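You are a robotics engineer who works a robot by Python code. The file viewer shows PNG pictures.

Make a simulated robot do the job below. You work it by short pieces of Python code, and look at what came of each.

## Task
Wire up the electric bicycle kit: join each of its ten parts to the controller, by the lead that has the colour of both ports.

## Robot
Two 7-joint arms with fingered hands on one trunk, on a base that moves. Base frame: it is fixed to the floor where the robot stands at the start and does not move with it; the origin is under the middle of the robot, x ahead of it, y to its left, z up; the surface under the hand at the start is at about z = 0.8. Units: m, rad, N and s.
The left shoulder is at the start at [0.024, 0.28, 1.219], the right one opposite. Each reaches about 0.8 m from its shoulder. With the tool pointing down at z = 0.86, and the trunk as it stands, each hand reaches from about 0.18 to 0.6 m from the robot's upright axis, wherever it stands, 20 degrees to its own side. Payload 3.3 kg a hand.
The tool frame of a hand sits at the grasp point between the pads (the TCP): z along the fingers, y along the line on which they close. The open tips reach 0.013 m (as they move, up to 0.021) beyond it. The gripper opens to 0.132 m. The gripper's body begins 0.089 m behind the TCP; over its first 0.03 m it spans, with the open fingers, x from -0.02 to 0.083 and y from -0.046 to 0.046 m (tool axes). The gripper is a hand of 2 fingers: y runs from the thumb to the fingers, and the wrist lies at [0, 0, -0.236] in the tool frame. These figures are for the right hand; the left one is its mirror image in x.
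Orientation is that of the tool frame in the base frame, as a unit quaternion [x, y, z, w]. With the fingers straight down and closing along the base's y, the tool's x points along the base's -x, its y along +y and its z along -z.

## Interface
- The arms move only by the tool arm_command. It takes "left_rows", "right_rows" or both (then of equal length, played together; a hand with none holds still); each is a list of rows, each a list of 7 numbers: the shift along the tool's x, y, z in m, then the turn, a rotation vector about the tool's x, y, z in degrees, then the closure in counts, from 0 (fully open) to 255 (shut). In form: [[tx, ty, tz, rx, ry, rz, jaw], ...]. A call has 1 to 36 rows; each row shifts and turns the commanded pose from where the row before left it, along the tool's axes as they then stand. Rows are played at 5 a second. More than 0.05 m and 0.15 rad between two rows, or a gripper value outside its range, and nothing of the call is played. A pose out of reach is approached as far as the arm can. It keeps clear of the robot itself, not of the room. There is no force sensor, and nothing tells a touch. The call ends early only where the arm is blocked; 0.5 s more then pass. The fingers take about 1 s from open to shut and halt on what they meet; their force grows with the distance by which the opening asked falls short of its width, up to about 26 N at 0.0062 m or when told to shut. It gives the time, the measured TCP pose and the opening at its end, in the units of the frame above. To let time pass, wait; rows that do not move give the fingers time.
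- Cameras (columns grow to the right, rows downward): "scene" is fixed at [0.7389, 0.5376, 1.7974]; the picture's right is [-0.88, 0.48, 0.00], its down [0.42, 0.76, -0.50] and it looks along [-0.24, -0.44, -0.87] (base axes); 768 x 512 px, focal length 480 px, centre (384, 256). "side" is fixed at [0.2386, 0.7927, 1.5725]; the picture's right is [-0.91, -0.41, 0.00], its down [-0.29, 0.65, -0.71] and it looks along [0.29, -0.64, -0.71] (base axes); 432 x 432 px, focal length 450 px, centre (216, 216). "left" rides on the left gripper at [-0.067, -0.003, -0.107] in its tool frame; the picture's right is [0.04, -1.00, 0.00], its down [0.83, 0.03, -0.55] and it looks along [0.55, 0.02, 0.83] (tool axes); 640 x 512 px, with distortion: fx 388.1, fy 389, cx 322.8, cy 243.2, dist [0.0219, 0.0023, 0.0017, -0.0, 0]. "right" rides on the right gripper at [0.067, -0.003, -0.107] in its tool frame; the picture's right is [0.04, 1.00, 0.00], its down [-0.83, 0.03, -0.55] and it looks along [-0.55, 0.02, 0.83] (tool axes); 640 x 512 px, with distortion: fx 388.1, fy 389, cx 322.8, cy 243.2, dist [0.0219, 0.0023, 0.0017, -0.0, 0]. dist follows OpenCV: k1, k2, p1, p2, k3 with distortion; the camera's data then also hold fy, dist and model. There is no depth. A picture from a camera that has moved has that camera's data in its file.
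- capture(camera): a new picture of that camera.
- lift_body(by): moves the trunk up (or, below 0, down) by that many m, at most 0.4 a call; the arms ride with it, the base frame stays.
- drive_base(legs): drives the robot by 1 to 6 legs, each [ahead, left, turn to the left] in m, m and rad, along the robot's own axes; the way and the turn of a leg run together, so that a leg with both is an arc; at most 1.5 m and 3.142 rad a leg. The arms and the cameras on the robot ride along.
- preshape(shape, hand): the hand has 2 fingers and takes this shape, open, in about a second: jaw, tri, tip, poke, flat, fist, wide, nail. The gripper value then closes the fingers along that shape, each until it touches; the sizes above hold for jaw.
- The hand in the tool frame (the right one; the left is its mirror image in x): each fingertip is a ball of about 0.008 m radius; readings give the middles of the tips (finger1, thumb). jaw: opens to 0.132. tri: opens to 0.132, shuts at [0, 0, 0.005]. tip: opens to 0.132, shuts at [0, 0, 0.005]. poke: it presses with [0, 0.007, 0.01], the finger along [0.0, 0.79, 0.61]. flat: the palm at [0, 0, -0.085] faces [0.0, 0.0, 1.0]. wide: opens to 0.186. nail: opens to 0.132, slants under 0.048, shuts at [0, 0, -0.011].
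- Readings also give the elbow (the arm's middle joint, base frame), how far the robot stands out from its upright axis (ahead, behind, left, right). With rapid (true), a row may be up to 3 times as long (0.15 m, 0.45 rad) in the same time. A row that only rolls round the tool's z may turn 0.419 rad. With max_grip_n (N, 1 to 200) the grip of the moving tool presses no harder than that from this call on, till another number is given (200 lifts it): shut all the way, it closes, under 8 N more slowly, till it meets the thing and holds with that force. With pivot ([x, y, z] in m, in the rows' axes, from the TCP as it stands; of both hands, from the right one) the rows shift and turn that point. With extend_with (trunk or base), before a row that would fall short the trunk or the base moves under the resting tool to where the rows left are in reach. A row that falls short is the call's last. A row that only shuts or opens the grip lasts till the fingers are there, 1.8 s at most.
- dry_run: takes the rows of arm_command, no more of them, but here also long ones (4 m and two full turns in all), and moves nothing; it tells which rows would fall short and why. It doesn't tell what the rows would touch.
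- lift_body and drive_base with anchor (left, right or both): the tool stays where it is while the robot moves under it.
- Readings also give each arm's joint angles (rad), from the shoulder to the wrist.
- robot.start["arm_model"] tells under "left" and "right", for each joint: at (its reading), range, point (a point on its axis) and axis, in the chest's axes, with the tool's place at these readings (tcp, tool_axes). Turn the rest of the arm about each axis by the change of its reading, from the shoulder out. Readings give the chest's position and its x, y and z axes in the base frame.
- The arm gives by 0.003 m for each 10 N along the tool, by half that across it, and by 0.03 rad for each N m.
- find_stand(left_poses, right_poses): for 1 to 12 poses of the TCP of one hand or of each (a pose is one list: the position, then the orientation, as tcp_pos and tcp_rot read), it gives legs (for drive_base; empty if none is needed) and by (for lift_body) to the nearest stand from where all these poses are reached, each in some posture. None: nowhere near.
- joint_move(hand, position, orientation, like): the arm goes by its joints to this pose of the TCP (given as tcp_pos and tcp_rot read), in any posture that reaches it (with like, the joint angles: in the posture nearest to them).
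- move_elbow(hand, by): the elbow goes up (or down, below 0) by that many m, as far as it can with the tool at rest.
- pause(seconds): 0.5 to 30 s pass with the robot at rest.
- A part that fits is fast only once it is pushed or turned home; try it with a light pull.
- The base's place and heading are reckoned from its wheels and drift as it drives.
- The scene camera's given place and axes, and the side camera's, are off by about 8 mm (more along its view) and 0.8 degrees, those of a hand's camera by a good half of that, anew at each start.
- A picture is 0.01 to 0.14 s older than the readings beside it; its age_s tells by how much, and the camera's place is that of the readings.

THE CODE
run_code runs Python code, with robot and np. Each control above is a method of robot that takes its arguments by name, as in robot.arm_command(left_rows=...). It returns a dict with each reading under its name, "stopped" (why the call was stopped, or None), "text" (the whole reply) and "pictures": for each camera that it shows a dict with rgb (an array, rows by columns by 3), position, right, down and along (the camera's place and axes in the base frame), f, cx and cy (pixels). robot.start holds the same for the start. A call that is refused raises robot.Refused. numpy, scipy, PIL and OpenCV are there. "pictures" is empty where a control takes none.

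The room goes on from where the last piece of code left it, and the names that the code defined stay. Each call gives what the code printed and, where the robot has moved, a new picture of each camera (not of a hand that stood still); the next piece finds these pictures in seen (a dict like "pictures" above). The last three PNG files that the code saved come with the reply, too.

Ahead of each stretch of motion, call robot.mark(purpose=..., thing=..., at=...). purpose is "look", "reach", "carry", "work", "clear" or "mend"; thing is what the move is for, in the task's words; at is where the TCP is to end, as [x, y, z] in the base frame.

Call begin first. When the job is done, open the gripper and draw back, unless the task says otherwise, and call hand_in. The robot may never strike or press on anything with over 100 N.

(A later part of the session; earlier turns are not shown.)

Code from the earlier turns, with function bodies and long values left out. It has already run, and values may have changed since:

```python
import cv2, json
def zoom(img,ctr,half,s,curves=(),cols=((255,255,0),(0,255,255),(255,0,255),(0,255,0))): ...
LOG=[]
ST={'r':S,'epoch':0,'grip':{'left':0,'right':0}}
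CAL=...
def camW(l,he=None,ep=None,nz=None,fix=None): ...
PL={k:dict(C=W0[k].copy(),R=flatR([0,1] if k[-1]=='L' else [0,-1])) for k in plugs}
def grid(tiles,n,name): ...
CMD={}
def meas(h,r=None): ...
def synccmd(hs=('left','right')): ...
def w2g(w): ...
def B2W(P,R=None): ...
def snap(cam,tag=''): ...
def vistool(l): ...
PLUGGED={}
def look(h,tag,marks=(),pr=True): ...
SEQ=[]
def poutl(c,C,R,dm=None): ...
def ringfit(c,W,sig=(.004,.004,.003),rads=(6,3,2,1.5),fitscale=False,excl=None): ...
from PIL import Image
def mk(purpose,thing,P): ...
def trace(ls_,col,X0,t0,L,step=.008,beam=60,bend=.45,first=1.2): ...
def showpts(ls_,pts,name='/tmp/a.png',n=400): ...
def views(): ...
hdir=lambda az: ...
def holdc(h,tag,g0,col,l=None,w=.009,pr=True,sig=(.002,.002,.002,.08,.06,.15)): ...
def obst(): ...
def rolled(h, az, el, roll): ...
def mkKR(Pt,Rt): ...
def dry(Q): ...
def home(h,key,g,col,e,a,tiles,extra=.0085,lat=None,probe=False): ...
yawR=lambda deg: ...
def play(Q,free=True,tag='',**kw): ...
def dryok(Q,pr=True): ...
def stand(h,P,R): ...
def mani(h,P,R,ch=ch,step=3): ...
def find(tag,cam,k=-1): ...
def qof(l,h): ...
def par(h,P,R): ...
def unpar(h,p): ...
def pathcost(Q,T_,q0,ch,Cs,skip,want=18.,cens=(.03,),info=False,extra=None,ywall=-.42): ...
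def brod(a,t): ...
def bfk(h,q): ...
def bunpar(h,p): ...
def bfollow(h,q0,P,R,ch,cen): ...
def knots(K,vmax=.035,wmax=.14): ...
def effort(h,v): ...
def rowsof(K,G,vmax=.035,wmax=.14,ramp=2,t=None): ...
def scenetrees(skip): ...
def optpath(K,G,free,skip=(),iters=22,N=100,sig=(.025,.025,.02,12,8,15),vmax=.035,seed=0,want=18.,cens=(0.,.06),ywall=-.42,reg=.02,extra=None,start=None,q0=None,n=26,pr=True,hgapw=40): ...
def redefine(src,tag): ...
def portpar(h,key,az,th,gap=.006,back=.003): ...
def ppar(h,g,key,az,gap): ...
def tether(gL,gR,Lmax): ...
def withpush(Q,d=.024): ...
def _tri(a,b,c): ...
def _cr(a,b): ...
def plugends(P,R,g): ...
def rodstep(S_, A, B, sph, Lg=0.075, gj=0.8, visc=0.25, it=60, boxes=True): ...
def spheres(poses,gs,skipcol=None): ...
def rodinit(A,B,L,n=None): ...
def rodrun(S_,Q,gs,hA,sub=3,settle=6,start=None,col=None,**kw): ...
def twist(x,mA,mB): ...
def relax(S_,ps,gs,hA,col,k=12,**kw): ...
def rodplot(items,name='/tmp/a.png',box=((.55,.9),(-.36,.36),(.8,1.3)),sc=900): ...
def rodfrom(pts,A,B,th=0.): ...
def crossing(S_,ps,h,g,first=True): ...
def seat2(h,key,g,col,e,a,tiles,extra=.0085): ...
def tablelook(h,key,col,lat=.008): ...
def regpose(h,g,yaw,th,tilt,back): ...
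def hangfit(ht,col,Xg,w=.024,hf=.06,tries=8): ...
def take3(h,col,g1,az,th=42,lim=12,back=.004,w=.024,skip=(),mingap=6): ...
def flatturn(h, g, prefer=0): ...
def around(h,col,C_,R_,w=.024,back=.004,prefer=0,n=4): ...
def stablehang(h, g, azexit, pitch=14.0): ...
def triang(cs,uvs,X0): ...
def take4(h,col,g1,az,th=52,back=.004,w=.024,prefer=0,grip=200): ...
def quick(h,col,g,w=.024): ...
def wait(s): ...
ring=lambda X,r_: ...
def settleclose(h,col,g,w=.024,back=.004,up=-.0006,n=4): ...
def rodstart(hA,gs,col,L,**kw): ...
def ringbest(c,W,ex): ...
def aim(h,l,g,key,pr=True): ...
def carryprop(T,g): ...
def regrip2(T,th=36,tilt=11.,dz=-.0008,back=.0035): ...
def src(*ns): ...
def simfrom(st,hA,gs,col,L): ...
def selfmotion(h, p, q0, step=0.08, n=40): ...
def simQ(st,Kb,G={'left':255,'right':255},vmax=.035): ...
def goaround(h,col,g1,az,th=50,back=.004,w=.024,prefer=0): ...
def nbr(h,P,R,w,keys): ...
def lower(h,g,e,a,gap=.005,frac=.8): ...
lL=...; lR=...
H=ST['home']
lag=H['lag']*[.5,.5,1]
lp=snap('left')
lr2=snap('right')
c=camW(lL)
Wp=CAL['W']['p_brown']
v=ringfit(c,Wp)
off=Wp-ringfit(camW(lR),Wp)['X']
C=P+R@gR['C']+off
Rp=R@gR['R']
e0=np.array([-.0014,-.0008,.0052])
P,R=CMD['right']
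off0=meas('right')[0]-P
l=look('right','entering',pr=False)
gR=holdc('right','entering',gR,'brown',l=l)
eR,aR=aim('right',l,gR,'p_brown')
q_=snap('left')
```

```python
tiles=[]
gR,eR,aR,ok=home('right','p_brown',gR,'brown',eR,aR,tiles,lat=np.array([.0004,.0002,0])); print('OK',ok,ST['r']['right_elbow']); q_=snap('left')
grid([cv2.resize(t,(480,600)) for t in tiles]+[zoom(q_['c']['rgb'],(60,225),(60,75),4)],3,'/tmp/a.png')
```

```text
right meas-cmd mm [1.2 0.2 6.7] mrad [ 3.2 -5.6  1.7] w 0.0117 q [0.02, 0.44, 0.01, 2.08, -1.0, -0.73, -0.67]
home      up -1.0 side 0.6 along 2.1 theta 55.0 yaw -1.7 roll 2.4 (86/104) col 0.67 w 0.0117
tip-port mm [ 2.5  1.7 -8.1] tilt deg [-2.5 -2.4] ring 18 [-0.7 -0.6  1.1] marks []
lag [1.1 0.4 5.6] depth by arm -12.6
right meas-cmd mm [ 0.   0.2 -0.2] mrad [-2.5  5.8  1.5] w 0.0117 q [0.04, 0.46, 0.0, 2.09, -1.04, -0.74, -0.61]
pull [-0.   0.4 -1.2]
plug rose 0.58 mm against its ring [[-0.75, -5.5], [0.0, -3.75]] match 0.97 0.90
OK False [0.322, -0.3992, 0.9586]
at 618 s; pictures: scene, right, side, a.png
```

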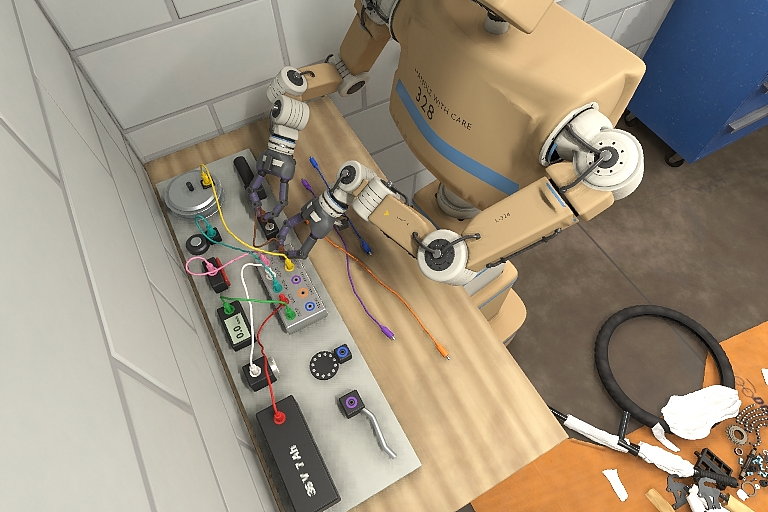

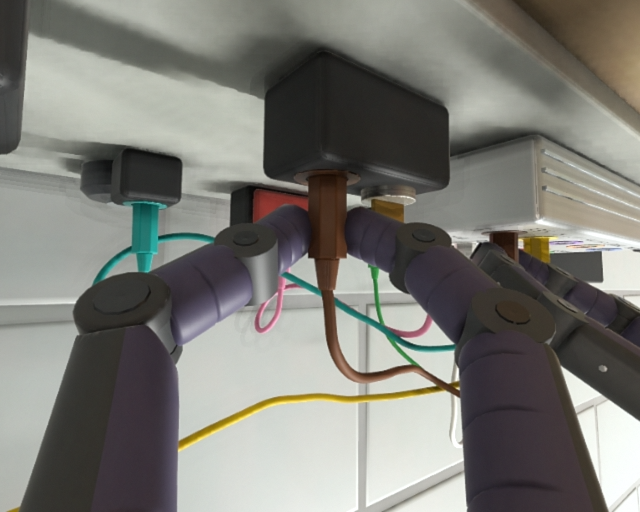

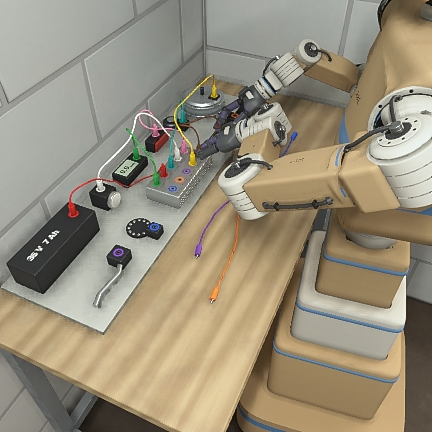

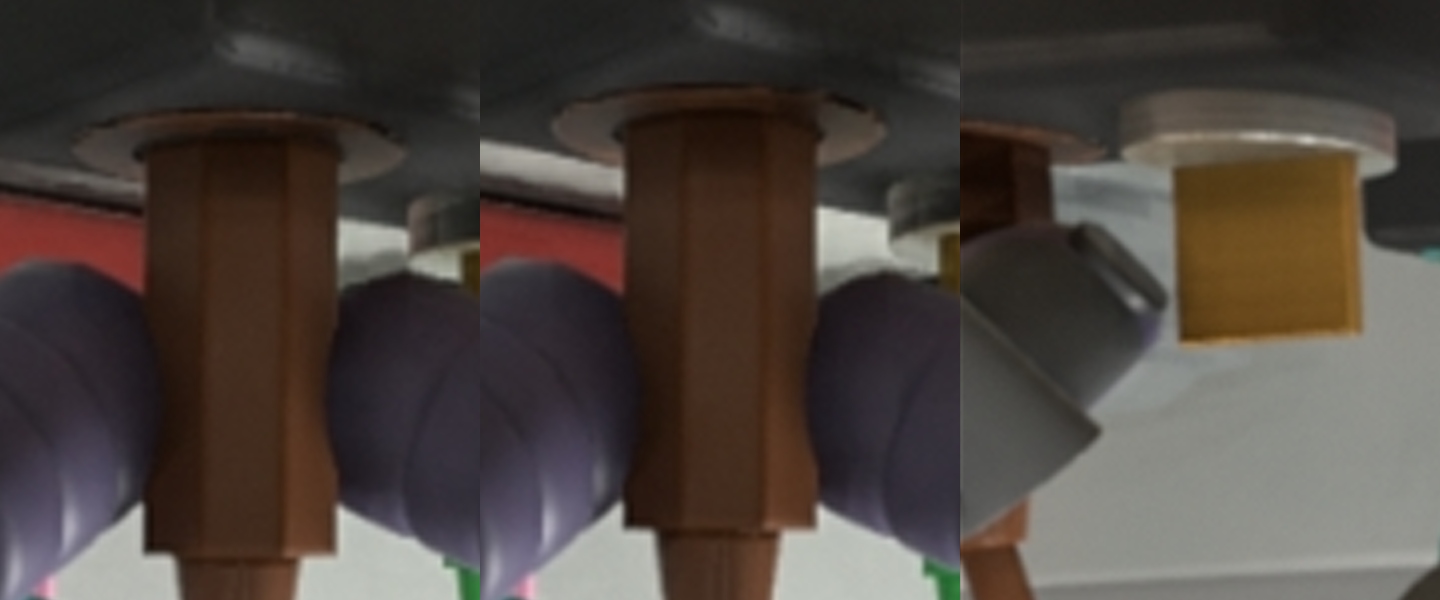

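```python
P,R=CMD['right']; z0=meas('right')[0][2]; la=snap('right'); play({'right':[(P+[0,0,.0026],R,255.)]},free=False); print('rose %.1f'%((meas('right')[0][2]-z0)*1e3)); lb_=snap('right'); q_=snap('left')
grid([zoom(x['c']['rgb'],(327,212),(48,60),5) for x in(la,lb_)]+[zoom(q_['c']['rgb'],(60,225),(60,75),4)],3,'/tmp/a.png')
```

```text
right meas-cmd mm [ 1.1 -1.2 -3.9] mrad [-2.8  6.6  1. ] w 0.0116 q [0.04, 0.46, -0.0, 2.09, -1.05, -0.75, -0.6]
rose -1.1
at 619 s; pictures: scene, side, a.png
```

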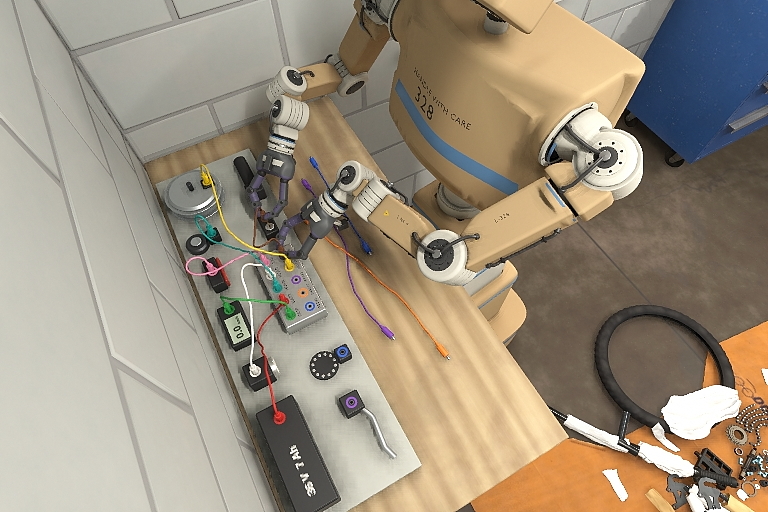

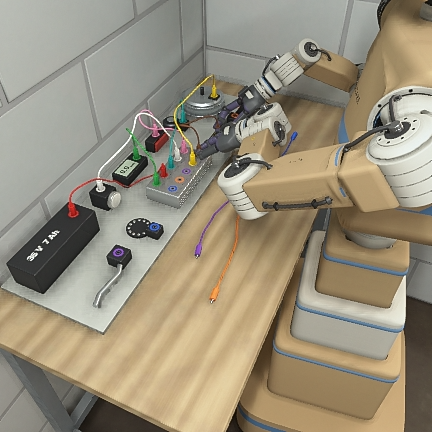

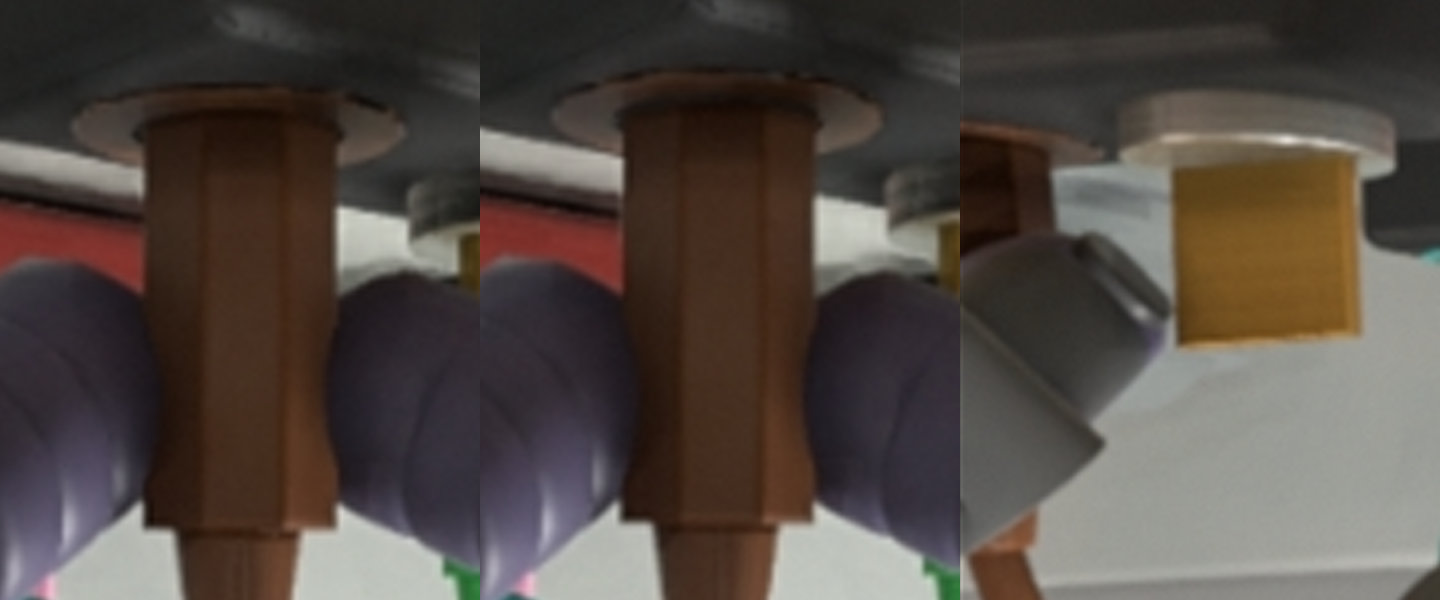

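```python
P,R=CMD['right']; play({'right':[(P-[0,0,.006],R,255.),(P-[0,0,.0115],R,255.)]},free=False); la=snap('right')
mk('clear','brown lead',P); P2=P-[0,0,.0055]+np.array([np.sin(np.radians(38)),-np.cos(np.radians(38)),0])*.0008
play({'right':[(P2,R,255.),(P2,R,w2g(.018))]},free=False); PLUGGED['p_brown']=1; synccmd(('right',)); lb_=snap('right'); q_=snap('left')
grid([zoom(x['c']['rgb'],(327,212),(48,60),5) for x in(la,lb_)]+[zoom(q_['c']['rgb'],(60,225),(60,75),4)],3,'/tmp/a.png')
```

```text
right meas-cmd mm [0.4 0.9 6.2] mrad [ 3.7 -7.2 -2.8] w 0.0117 q [0.02, 0.45, 0.0, 2.08, -1.0, -0.73, -0.66]
right meas-cmd mm [ 0.   0.3 -0.6] mrad [-3.6  3.5  0.4] w 0.0173 q [0.03, 0.44, 0.02, 2.08, -1.04, -0.74, -0.64]
at 621 s; pictures: scene, right, side, a.png
```

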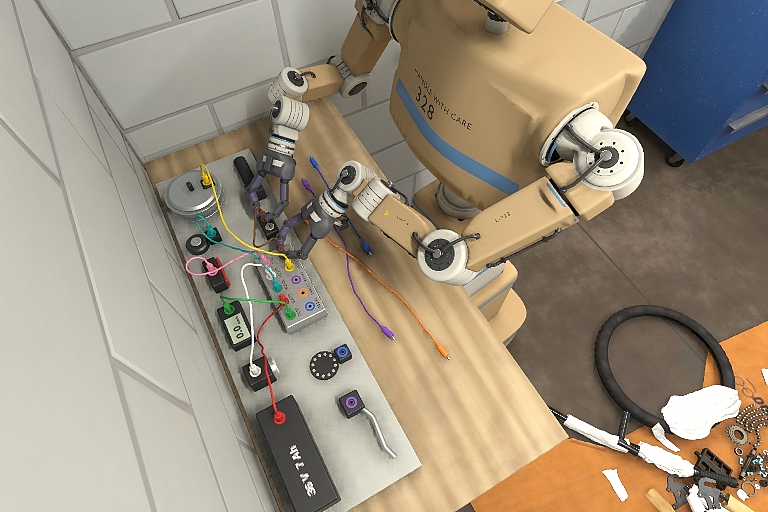

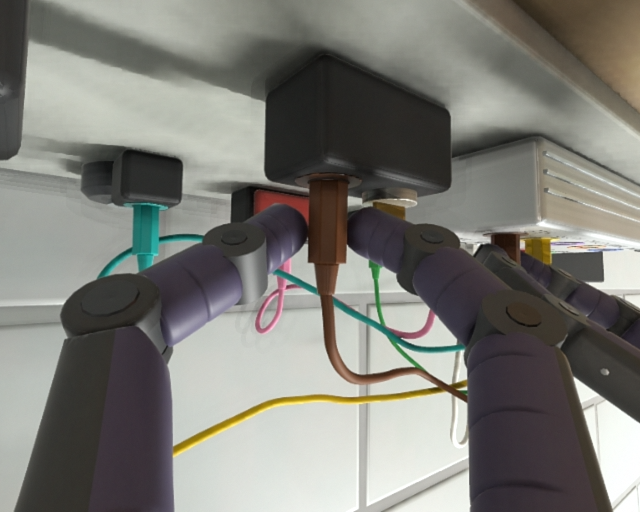

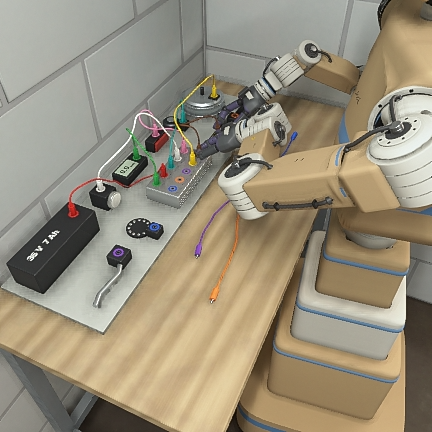

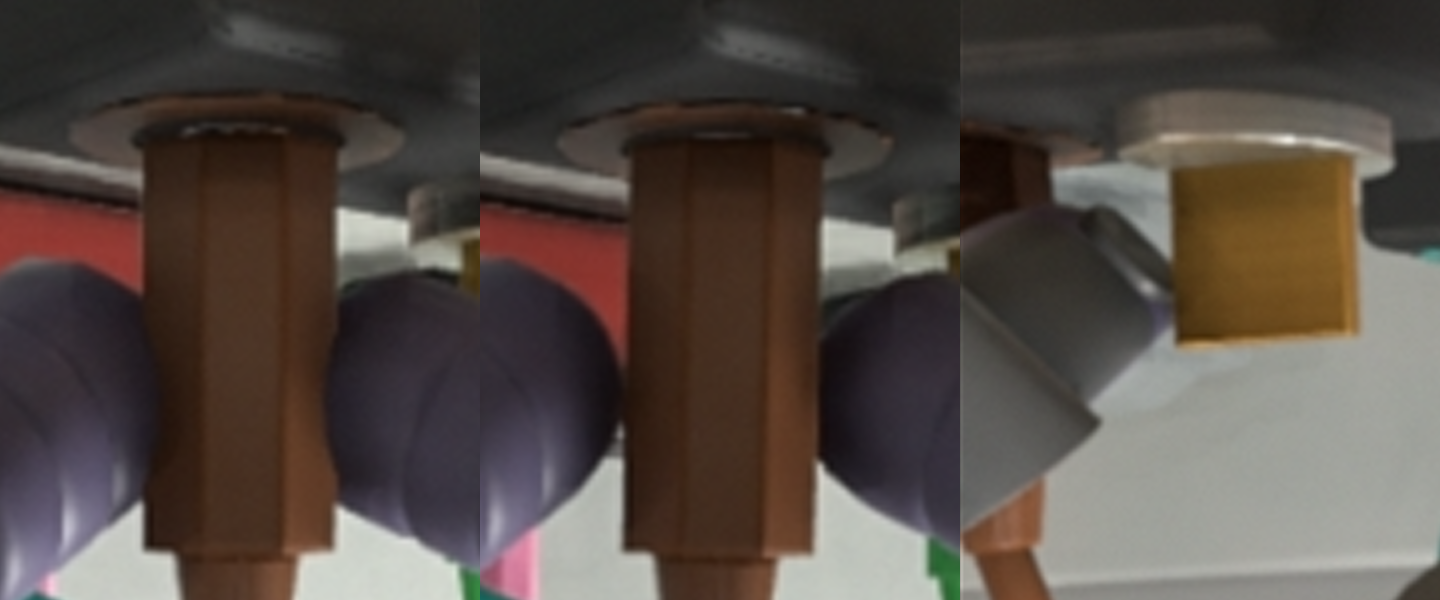

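```python
LR=[l for l in LOG if l['cam']=='right'][-7:]; print([l['tag'] for l in LR]); LR=[LR[i] for i in(0,1,2,4,5,6)] if False else LR
t=[]
for l in LR[1:]+[snap('right')][:0]:
    z=zoom(l['c']['rgb'],(327,178),(38,16),12); t.append(np.clip((z/255.)**.6*330,0,255).astype(np.uint8))
grid(t,2,'/tmp/a.png')
LL=[l for l in LOG if l['cam']=='left'][-3:]
grid([np.clip((zoom(l['c']['rgb'],(20,215),(20,45),10)/255.)**.6*330,0,255).astype(np.uint8) for l in LL],3,'/tmp/b.png')
```

```text
['entering', 'home', 'pulled', '', '', '', '']
at 621 s; pictures: a.png, b.png
```

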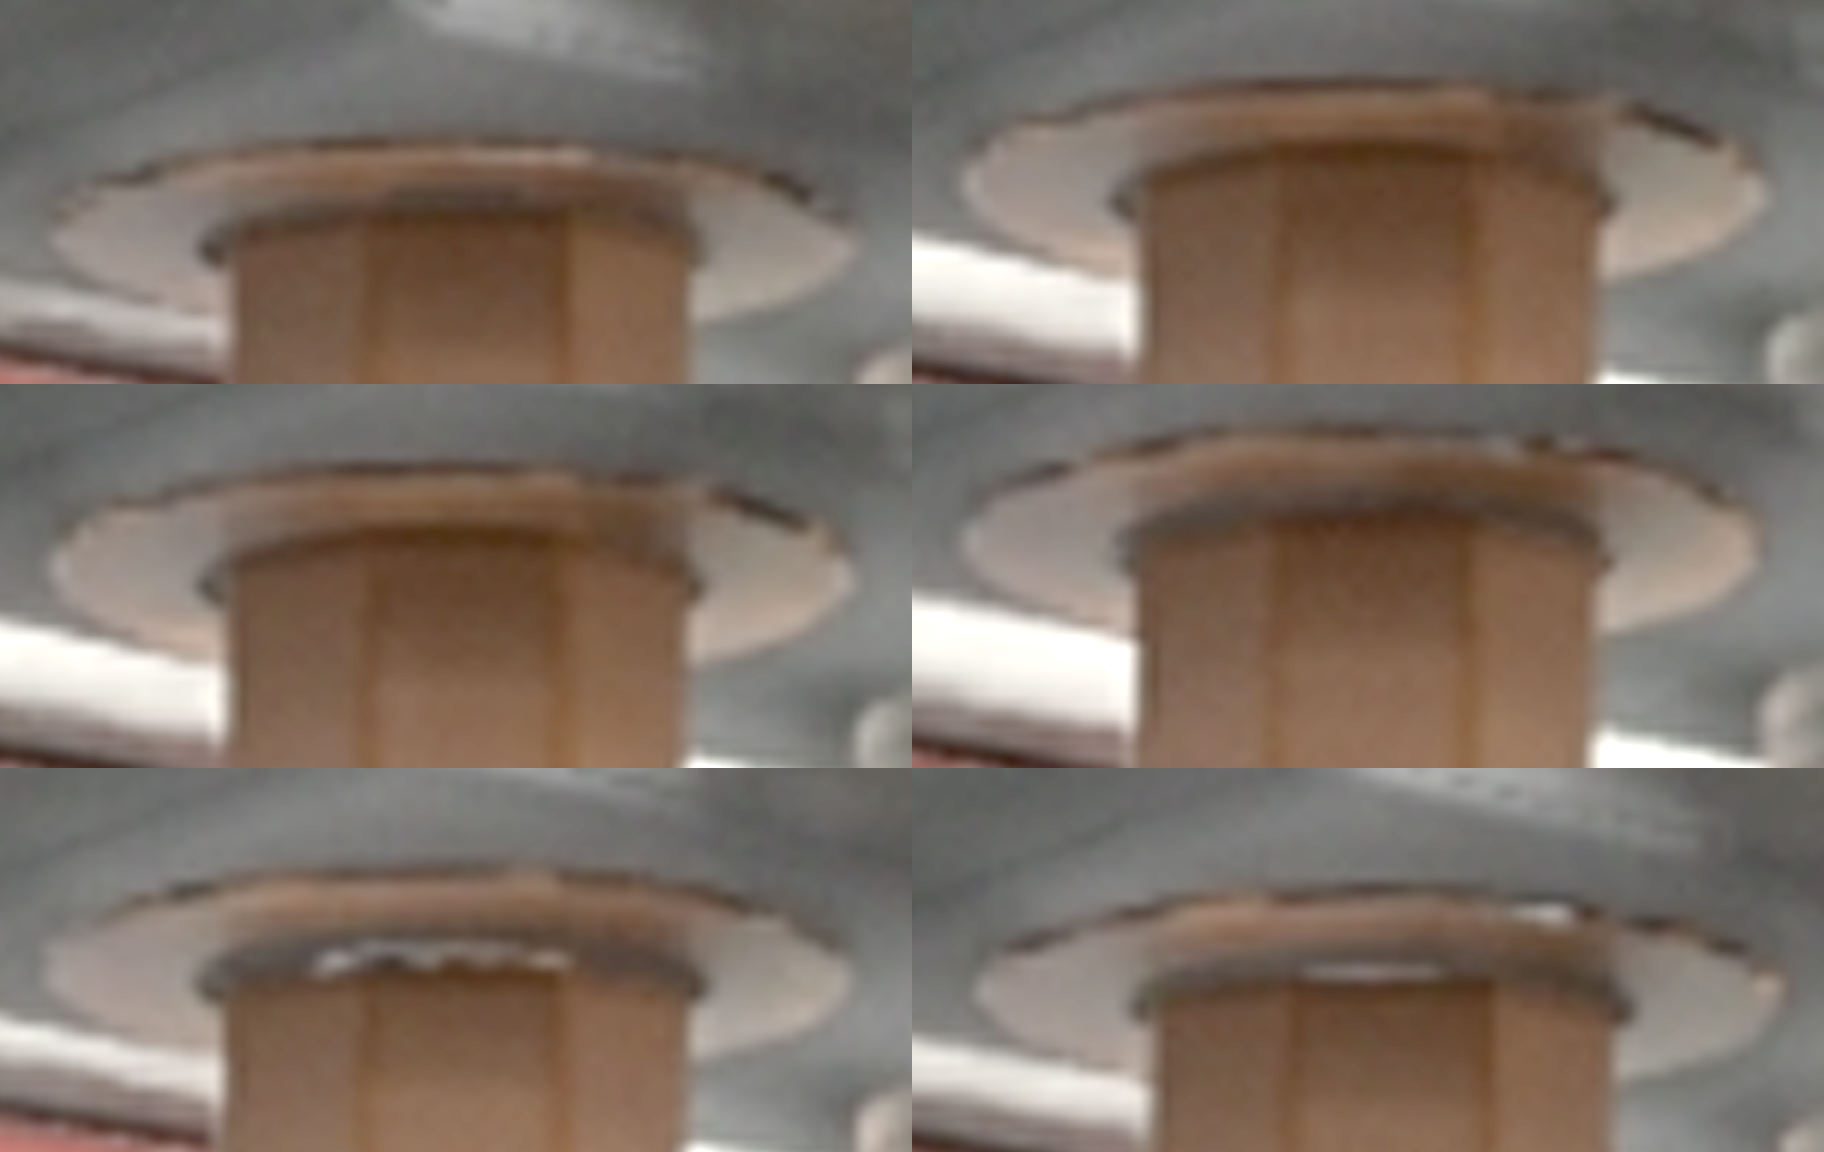

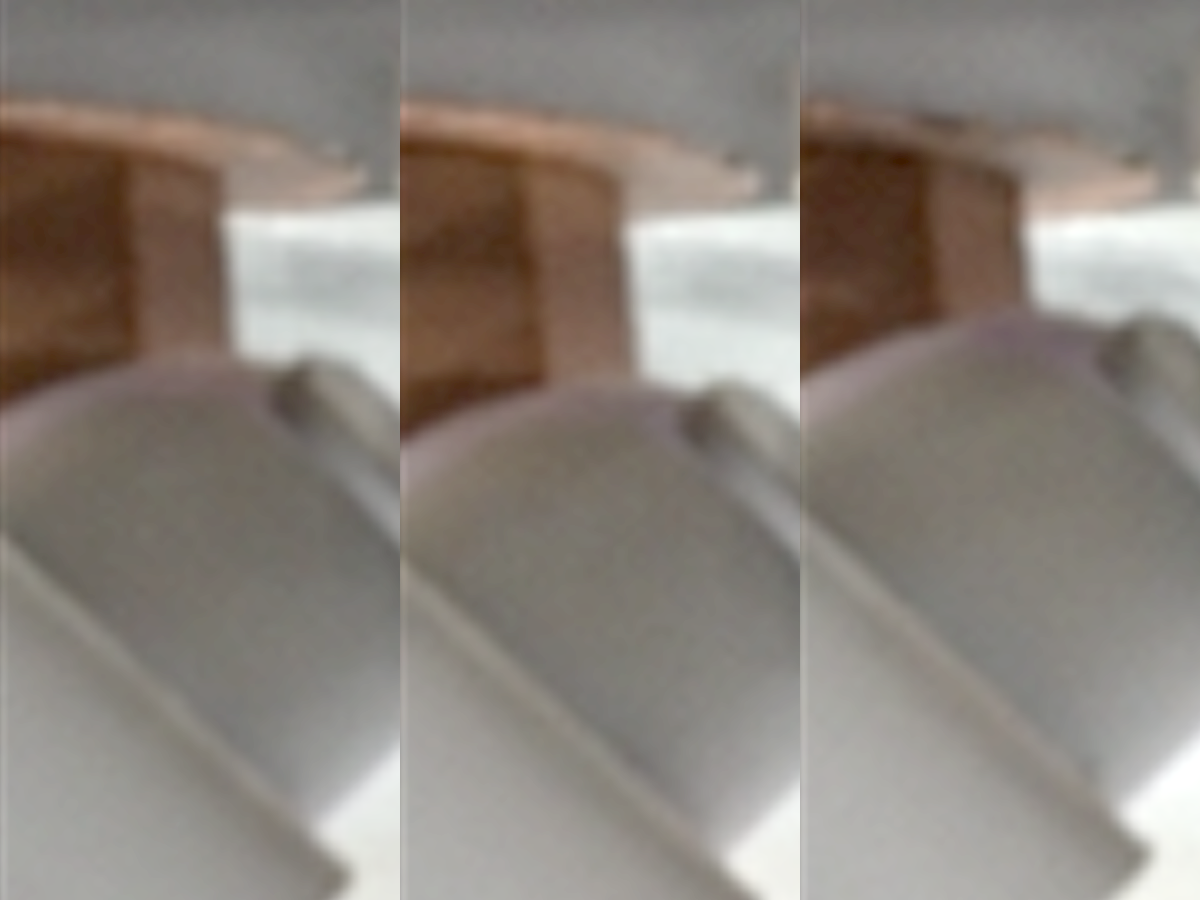

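```python
f=hdir(38); sd_=np.array([-f[1],f[0],0]); P,R=CMD['right']; mk('mend','brown lead',P)
P1=P+sd_*.0008-f*.0006+[0,0,.0012]
play({'right':[(P1,R,w2g(.014)),(P1,R,255.)]},free=False,max_grip_n=200); off0=meas('right')[0]-P1; la=snap('right')
play({'right':[(P1-[0,0,.005],R,255.),(P1-[0,0,.0115],R,255.)]},free=False); lb_=snap('right'); q_=snap('left')
gm=lambda z:np.clip((z/255.)**.6*330,0,255).astype(np.uint8)
grid([gm(zoom(l['c']['rgb'],(327,178),(38,16),12)) for l in(la,lb_)],2,'/tmp/a.png'); Image.fromarray(gm(zoom(q_['c']['rgb'],(45,225),(45,50),8))).save('/tmp/b.png')
```

```text
right meas-cmd mm [ 0.1 -0.5  0.2] mrad [1.7 0.6 0.8] w 0.0147 q [0.03, 0.44, 0.02, 2.09, -1.05, -0.74, -0.63]
right meas-cmd mm [-0.1  1.3  9.1] mrad [  9.6 -14.7  -0.8] w 0.0142 q [0.01, 0.43, 0.02, 2.07, -1.0, -0.73, -0.7]
at 622 s; pictures: scene, right, side, a.png, b.png
```

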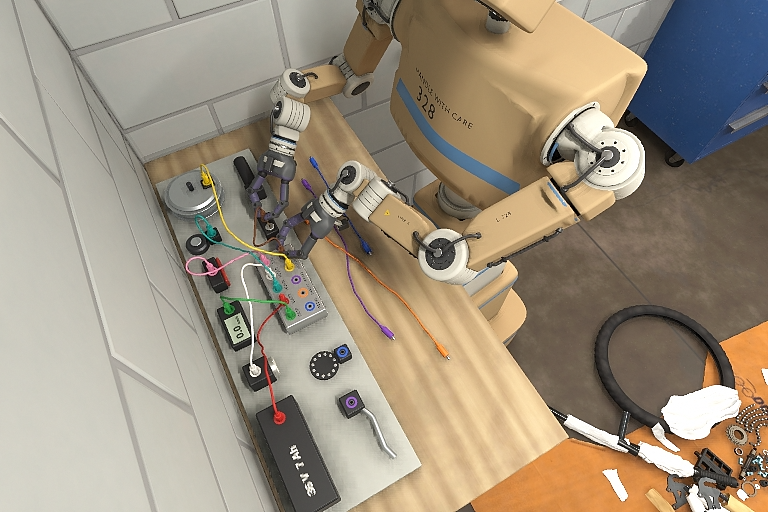

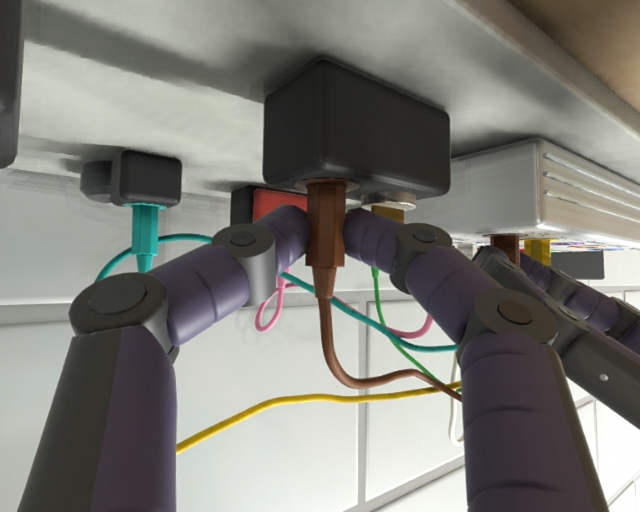

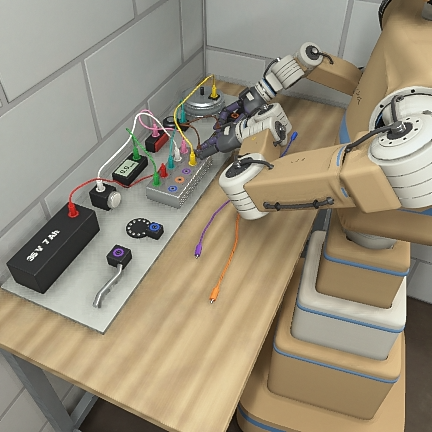

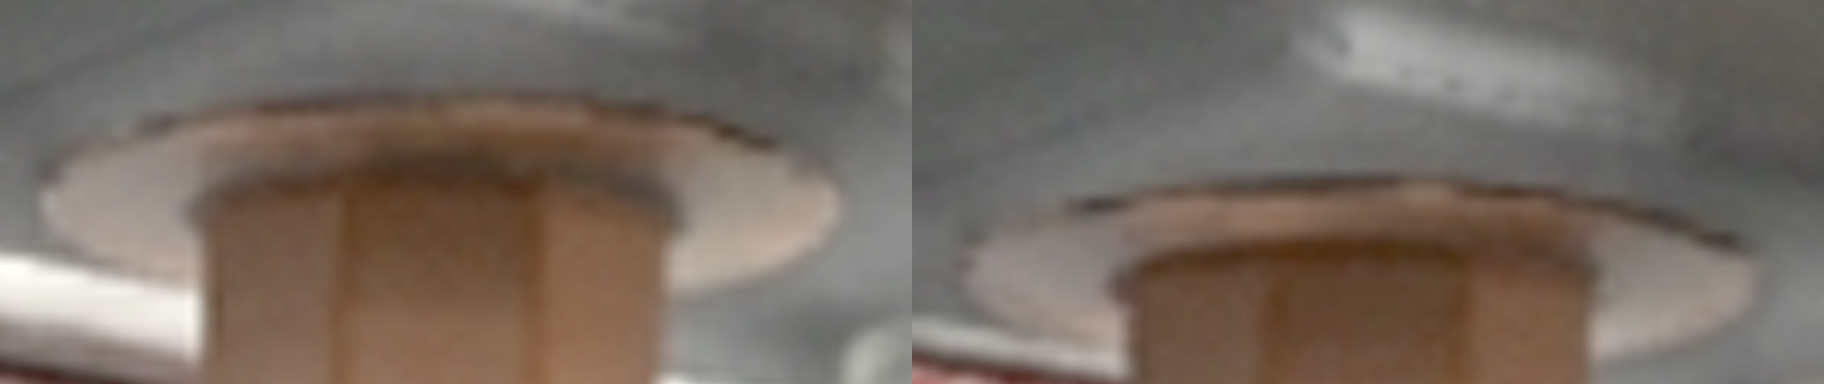

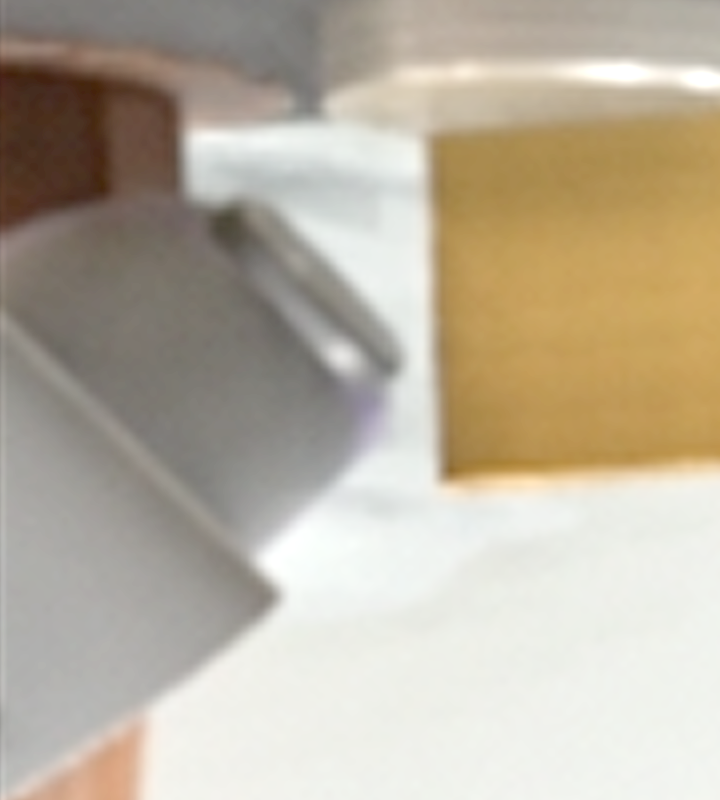

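```python
P,R=CMD['right']; P2=P+[0,.0004,.0089+.0040]
play({'right':[(P+[0,0,.006],R,255.),(P2,R,255.)]},free=False); la=snap('right'); q_=snap('left')
grid([gm(zoom(l['c']['rgb'],(327,178),(38,16),12)) for l in(lb_,la)],2,'/tmp/a.png'); Image.fromarray(gm(zoom(q_['c']['rgb'],(45,225),(45,50),8))).save('/tmp/b.png')
```

```text
right meas-cmd mm [ 0.9 -0.8 -1.8] mrad [1.7 0.6 0.8] w 0.014 q [0.03, 0.44, 0.01, 2.09, -1.04, -0.74, -0.63]
at 623 s; pictures: scene, side, a.png, b.png
```

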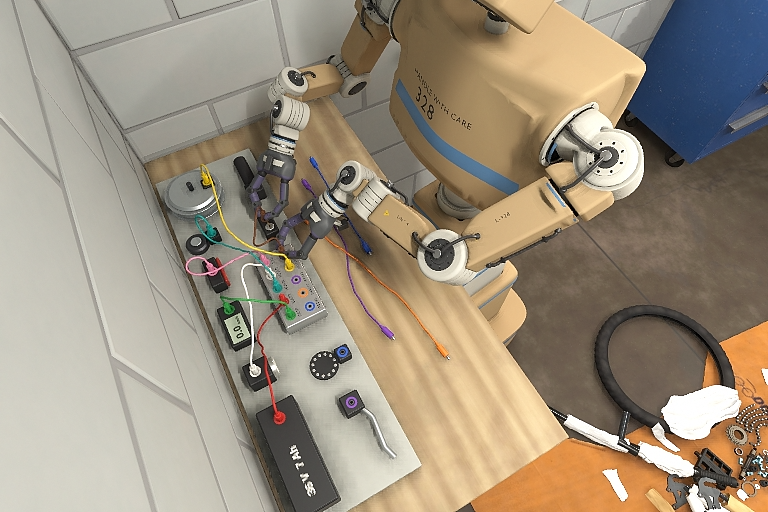

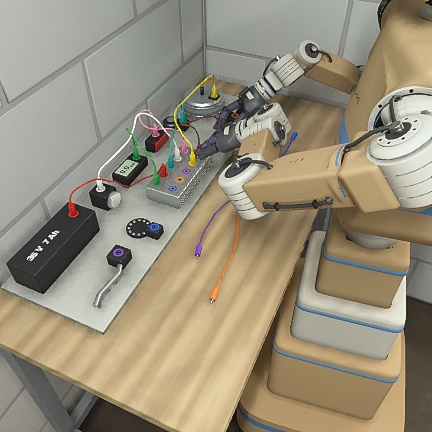

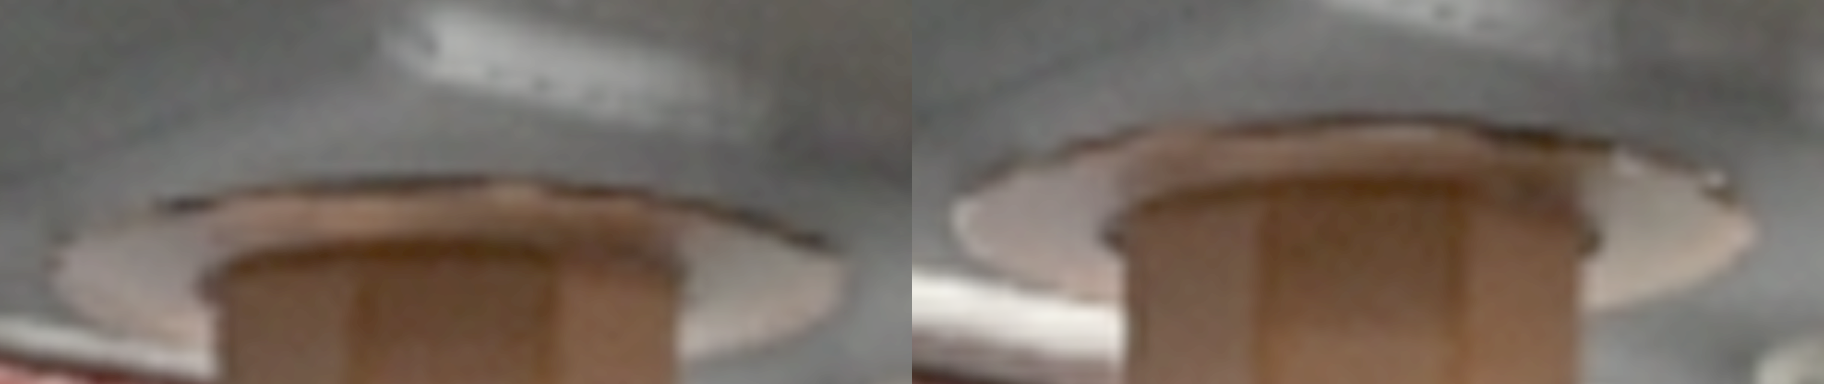

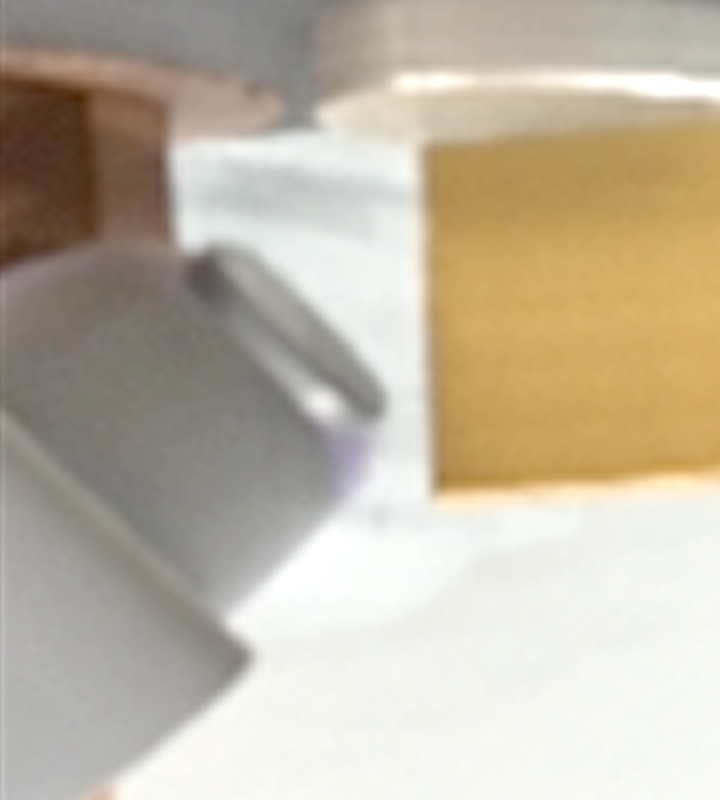

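```python
P,R=CMD['right']; P=P-[0,0,.0022]; mk('clear','brown lead',P)
play({'right':[(P,R,255.),(P-sd_*.0004,R,w2g(.018))]},free=False); synccmd(('right',)); la=snap('right'); q_=snap('left')
grid([gm(zoom(la['c']['rgb'],(327,184),(38,16),12)),gm(zoom(q_['c']['rgb'],(327,184),(38,16),12))],2,'/tmp/a.png')
idx=[i for i,l in enumerate(LOG) if l['tag']=='pulled']; t=[]
for i in idx:
    l=LOG[i]; h=l['cam']; Pt=B2W(np.array(l['r'][h+'_tcp_pos'])); key=min(CAL['W'],key=lambda k:np.linalg.norm(CAL['W'][k][:2]-Pt[:2])); print(i,h,key,l['r']['t'])
    z=gm(zoom(l['c']['rgb'],(327,180),(38,24),6)); cv2.putText(z,f'{i} {key}',(5,18),0,.6,(255,255,0),2); t.append(z)
grid(t,4,'/tmp/b.png')
```

```text
right meas-cmd mm [-0.5 -0.2  1.3] mrad [0.9 0.3 2.5] w 0.017 q [0.03, 0.44, 0.01, 2.09, -1.04, -0.74, -0.64]
149 left c_white 170.2
173 left p_white 205.1
193 left c_white 219.4
226 left p_red 258.7
248 left c_red 277.1
277 right p_green 326.6
281 left c_green 330.7
324 right p_pink 383.9
325 left c_pink 383.9
332 left c_pink 390.5
377 right p_teal 439.7
380 left c_teal 443.5
455 left c_yellow 533.7
459 right p_yellow 537.4
504 right p_brown 618.1
at 624 s; pictures: scene, side, a.png, b.png
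```

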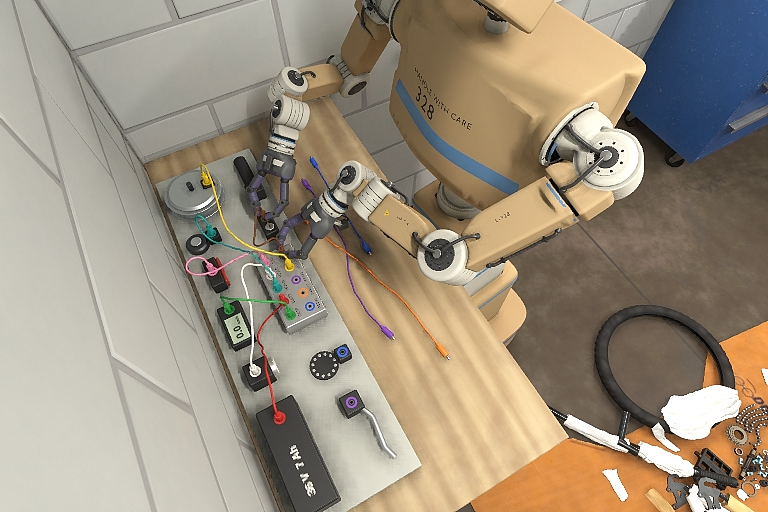

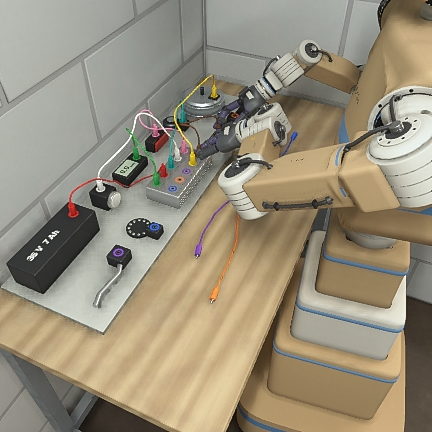

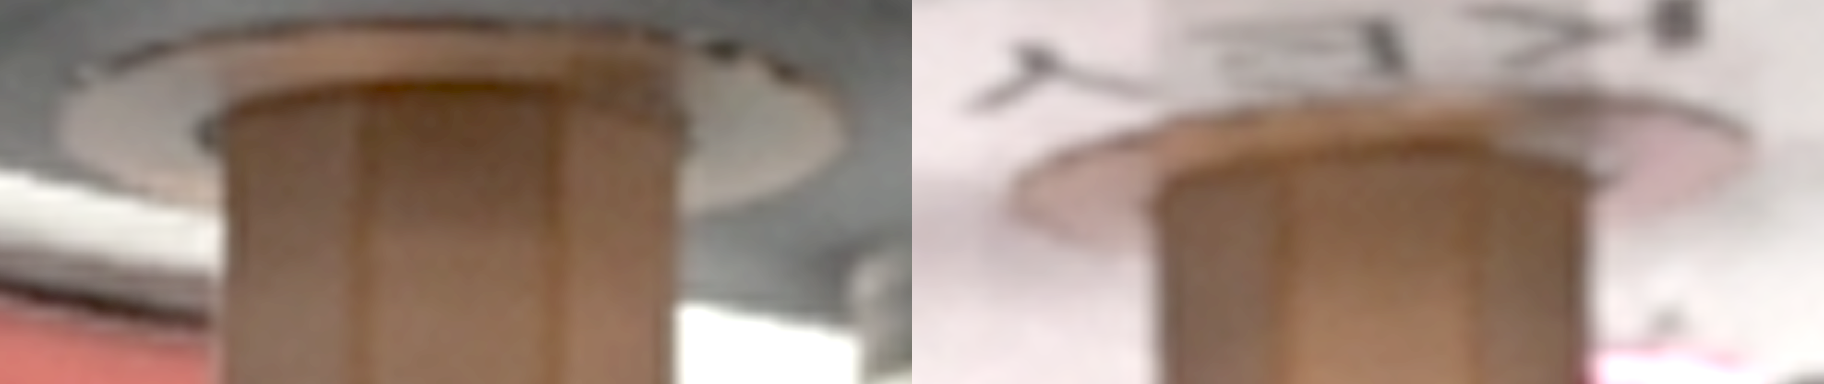

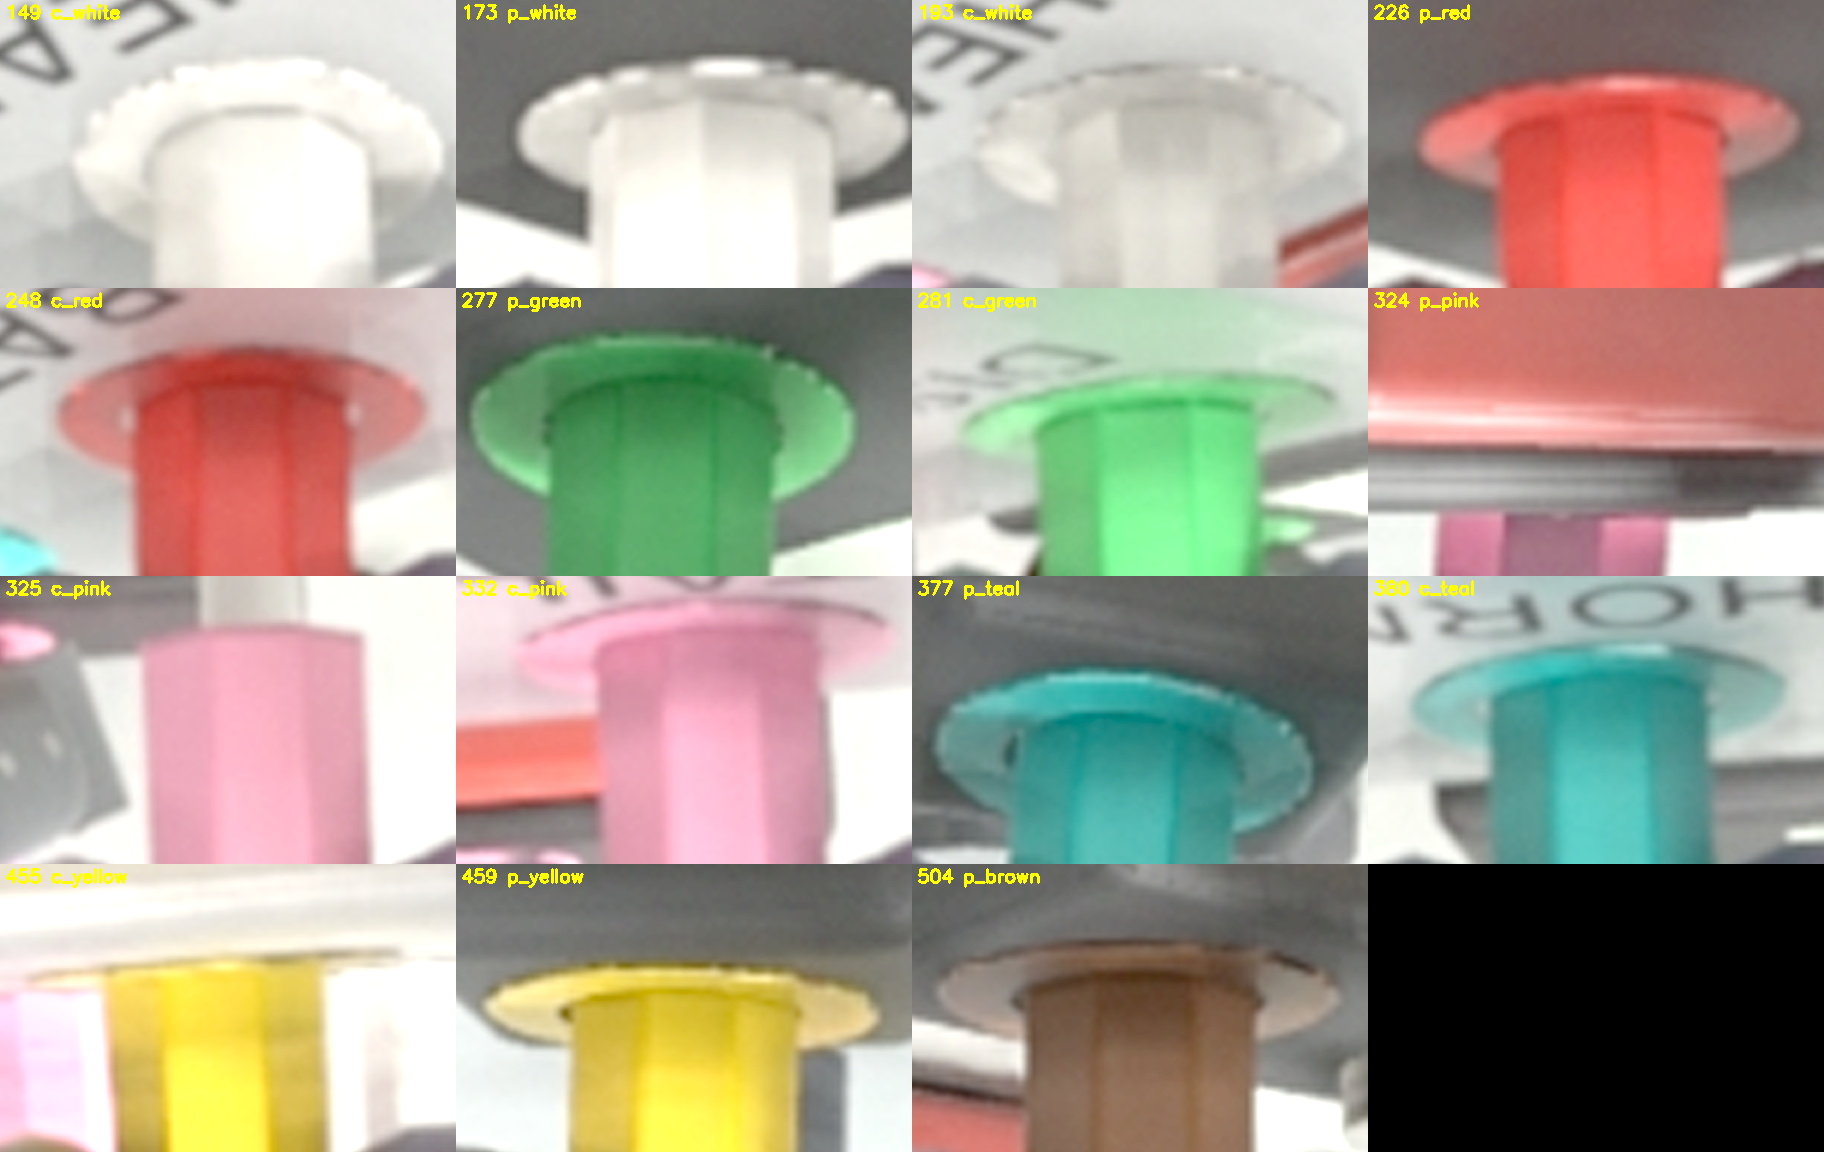

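```python
V=views(); cb=trace(V,'brown',CAL['W']['c_brown']+[0,0,.035],[0,0,1.],.235,first=.4); print(np.round(cb[::3],3).tolist()); showpts(V,cb)
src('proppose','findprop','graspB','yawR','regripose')
for k in('orange_R','orange_L','purple_R','purple_L','blue_R','blue_L'): print(k,np.round(PL[k]['C'],4),np.round(PL[k]['R'][:,2],2))
```

```text
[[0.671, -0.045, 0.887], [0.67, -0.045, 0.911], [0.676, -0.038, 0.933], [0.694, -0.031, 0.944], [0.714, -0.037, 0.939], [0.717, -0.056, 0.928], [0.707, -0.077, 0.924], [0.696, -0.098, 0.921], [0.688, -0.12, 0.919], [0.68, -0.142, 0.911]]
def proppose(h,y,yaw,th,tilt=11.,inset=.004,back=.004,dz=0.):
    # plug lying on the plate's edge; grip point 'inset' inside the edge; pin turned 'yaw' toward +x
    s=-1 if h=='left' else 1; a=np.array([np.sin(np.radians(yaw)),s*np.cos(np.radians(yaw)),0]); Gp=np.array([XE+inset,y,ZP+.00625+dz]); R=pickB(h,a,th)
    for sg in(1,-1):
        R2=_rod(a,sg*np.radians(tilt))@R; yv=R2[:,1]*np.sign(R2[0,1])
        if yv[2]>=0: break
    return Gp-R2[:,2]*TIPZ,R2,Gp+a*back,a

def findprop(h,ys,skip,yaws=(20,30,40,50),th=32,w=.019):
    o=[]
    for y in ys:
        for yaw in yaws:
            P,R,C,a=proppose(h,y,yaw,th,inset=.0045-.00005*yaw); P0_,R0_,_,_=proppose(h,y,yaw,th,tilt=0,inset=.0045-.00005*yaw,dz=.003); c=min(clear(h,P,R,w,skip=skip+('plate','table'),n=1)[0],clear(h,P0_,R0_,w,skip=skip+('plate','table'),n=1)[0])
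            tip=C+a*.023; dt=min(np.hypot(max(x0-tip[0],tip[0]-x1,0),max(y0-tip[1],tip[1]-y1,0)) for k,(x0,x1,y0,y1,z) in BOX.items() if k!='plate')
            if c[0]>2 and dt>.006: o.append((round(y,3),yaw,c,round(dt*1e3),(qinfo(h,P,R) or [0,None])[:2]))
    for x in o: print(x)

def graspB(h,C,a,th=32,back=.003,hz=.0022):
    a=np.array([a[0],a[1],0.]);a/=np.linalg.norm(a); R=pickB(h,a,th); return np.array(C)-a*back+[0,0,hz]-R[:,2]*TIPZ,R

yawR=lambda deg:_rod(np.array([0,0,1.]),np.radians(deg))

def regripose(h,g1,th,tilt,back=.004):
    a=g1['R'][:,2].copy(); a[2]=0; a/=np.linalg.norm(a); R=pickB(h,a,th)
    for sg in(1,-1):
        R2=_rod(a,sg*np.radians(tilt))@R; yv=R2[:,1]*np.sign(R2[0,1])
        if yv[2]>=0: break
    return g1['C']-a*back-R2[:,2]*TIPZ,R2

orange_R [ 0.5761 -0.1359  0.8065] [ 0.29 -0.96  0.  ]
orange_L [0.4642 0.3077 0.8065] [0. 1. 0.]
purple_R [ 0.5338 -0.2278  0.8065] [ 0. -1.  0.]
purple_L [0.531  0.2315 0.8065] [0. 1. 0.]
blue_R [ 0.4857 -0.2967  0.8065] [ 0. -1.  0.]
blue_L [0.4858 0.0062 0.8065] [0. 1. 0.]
at 624 s; pictures: a.png
```

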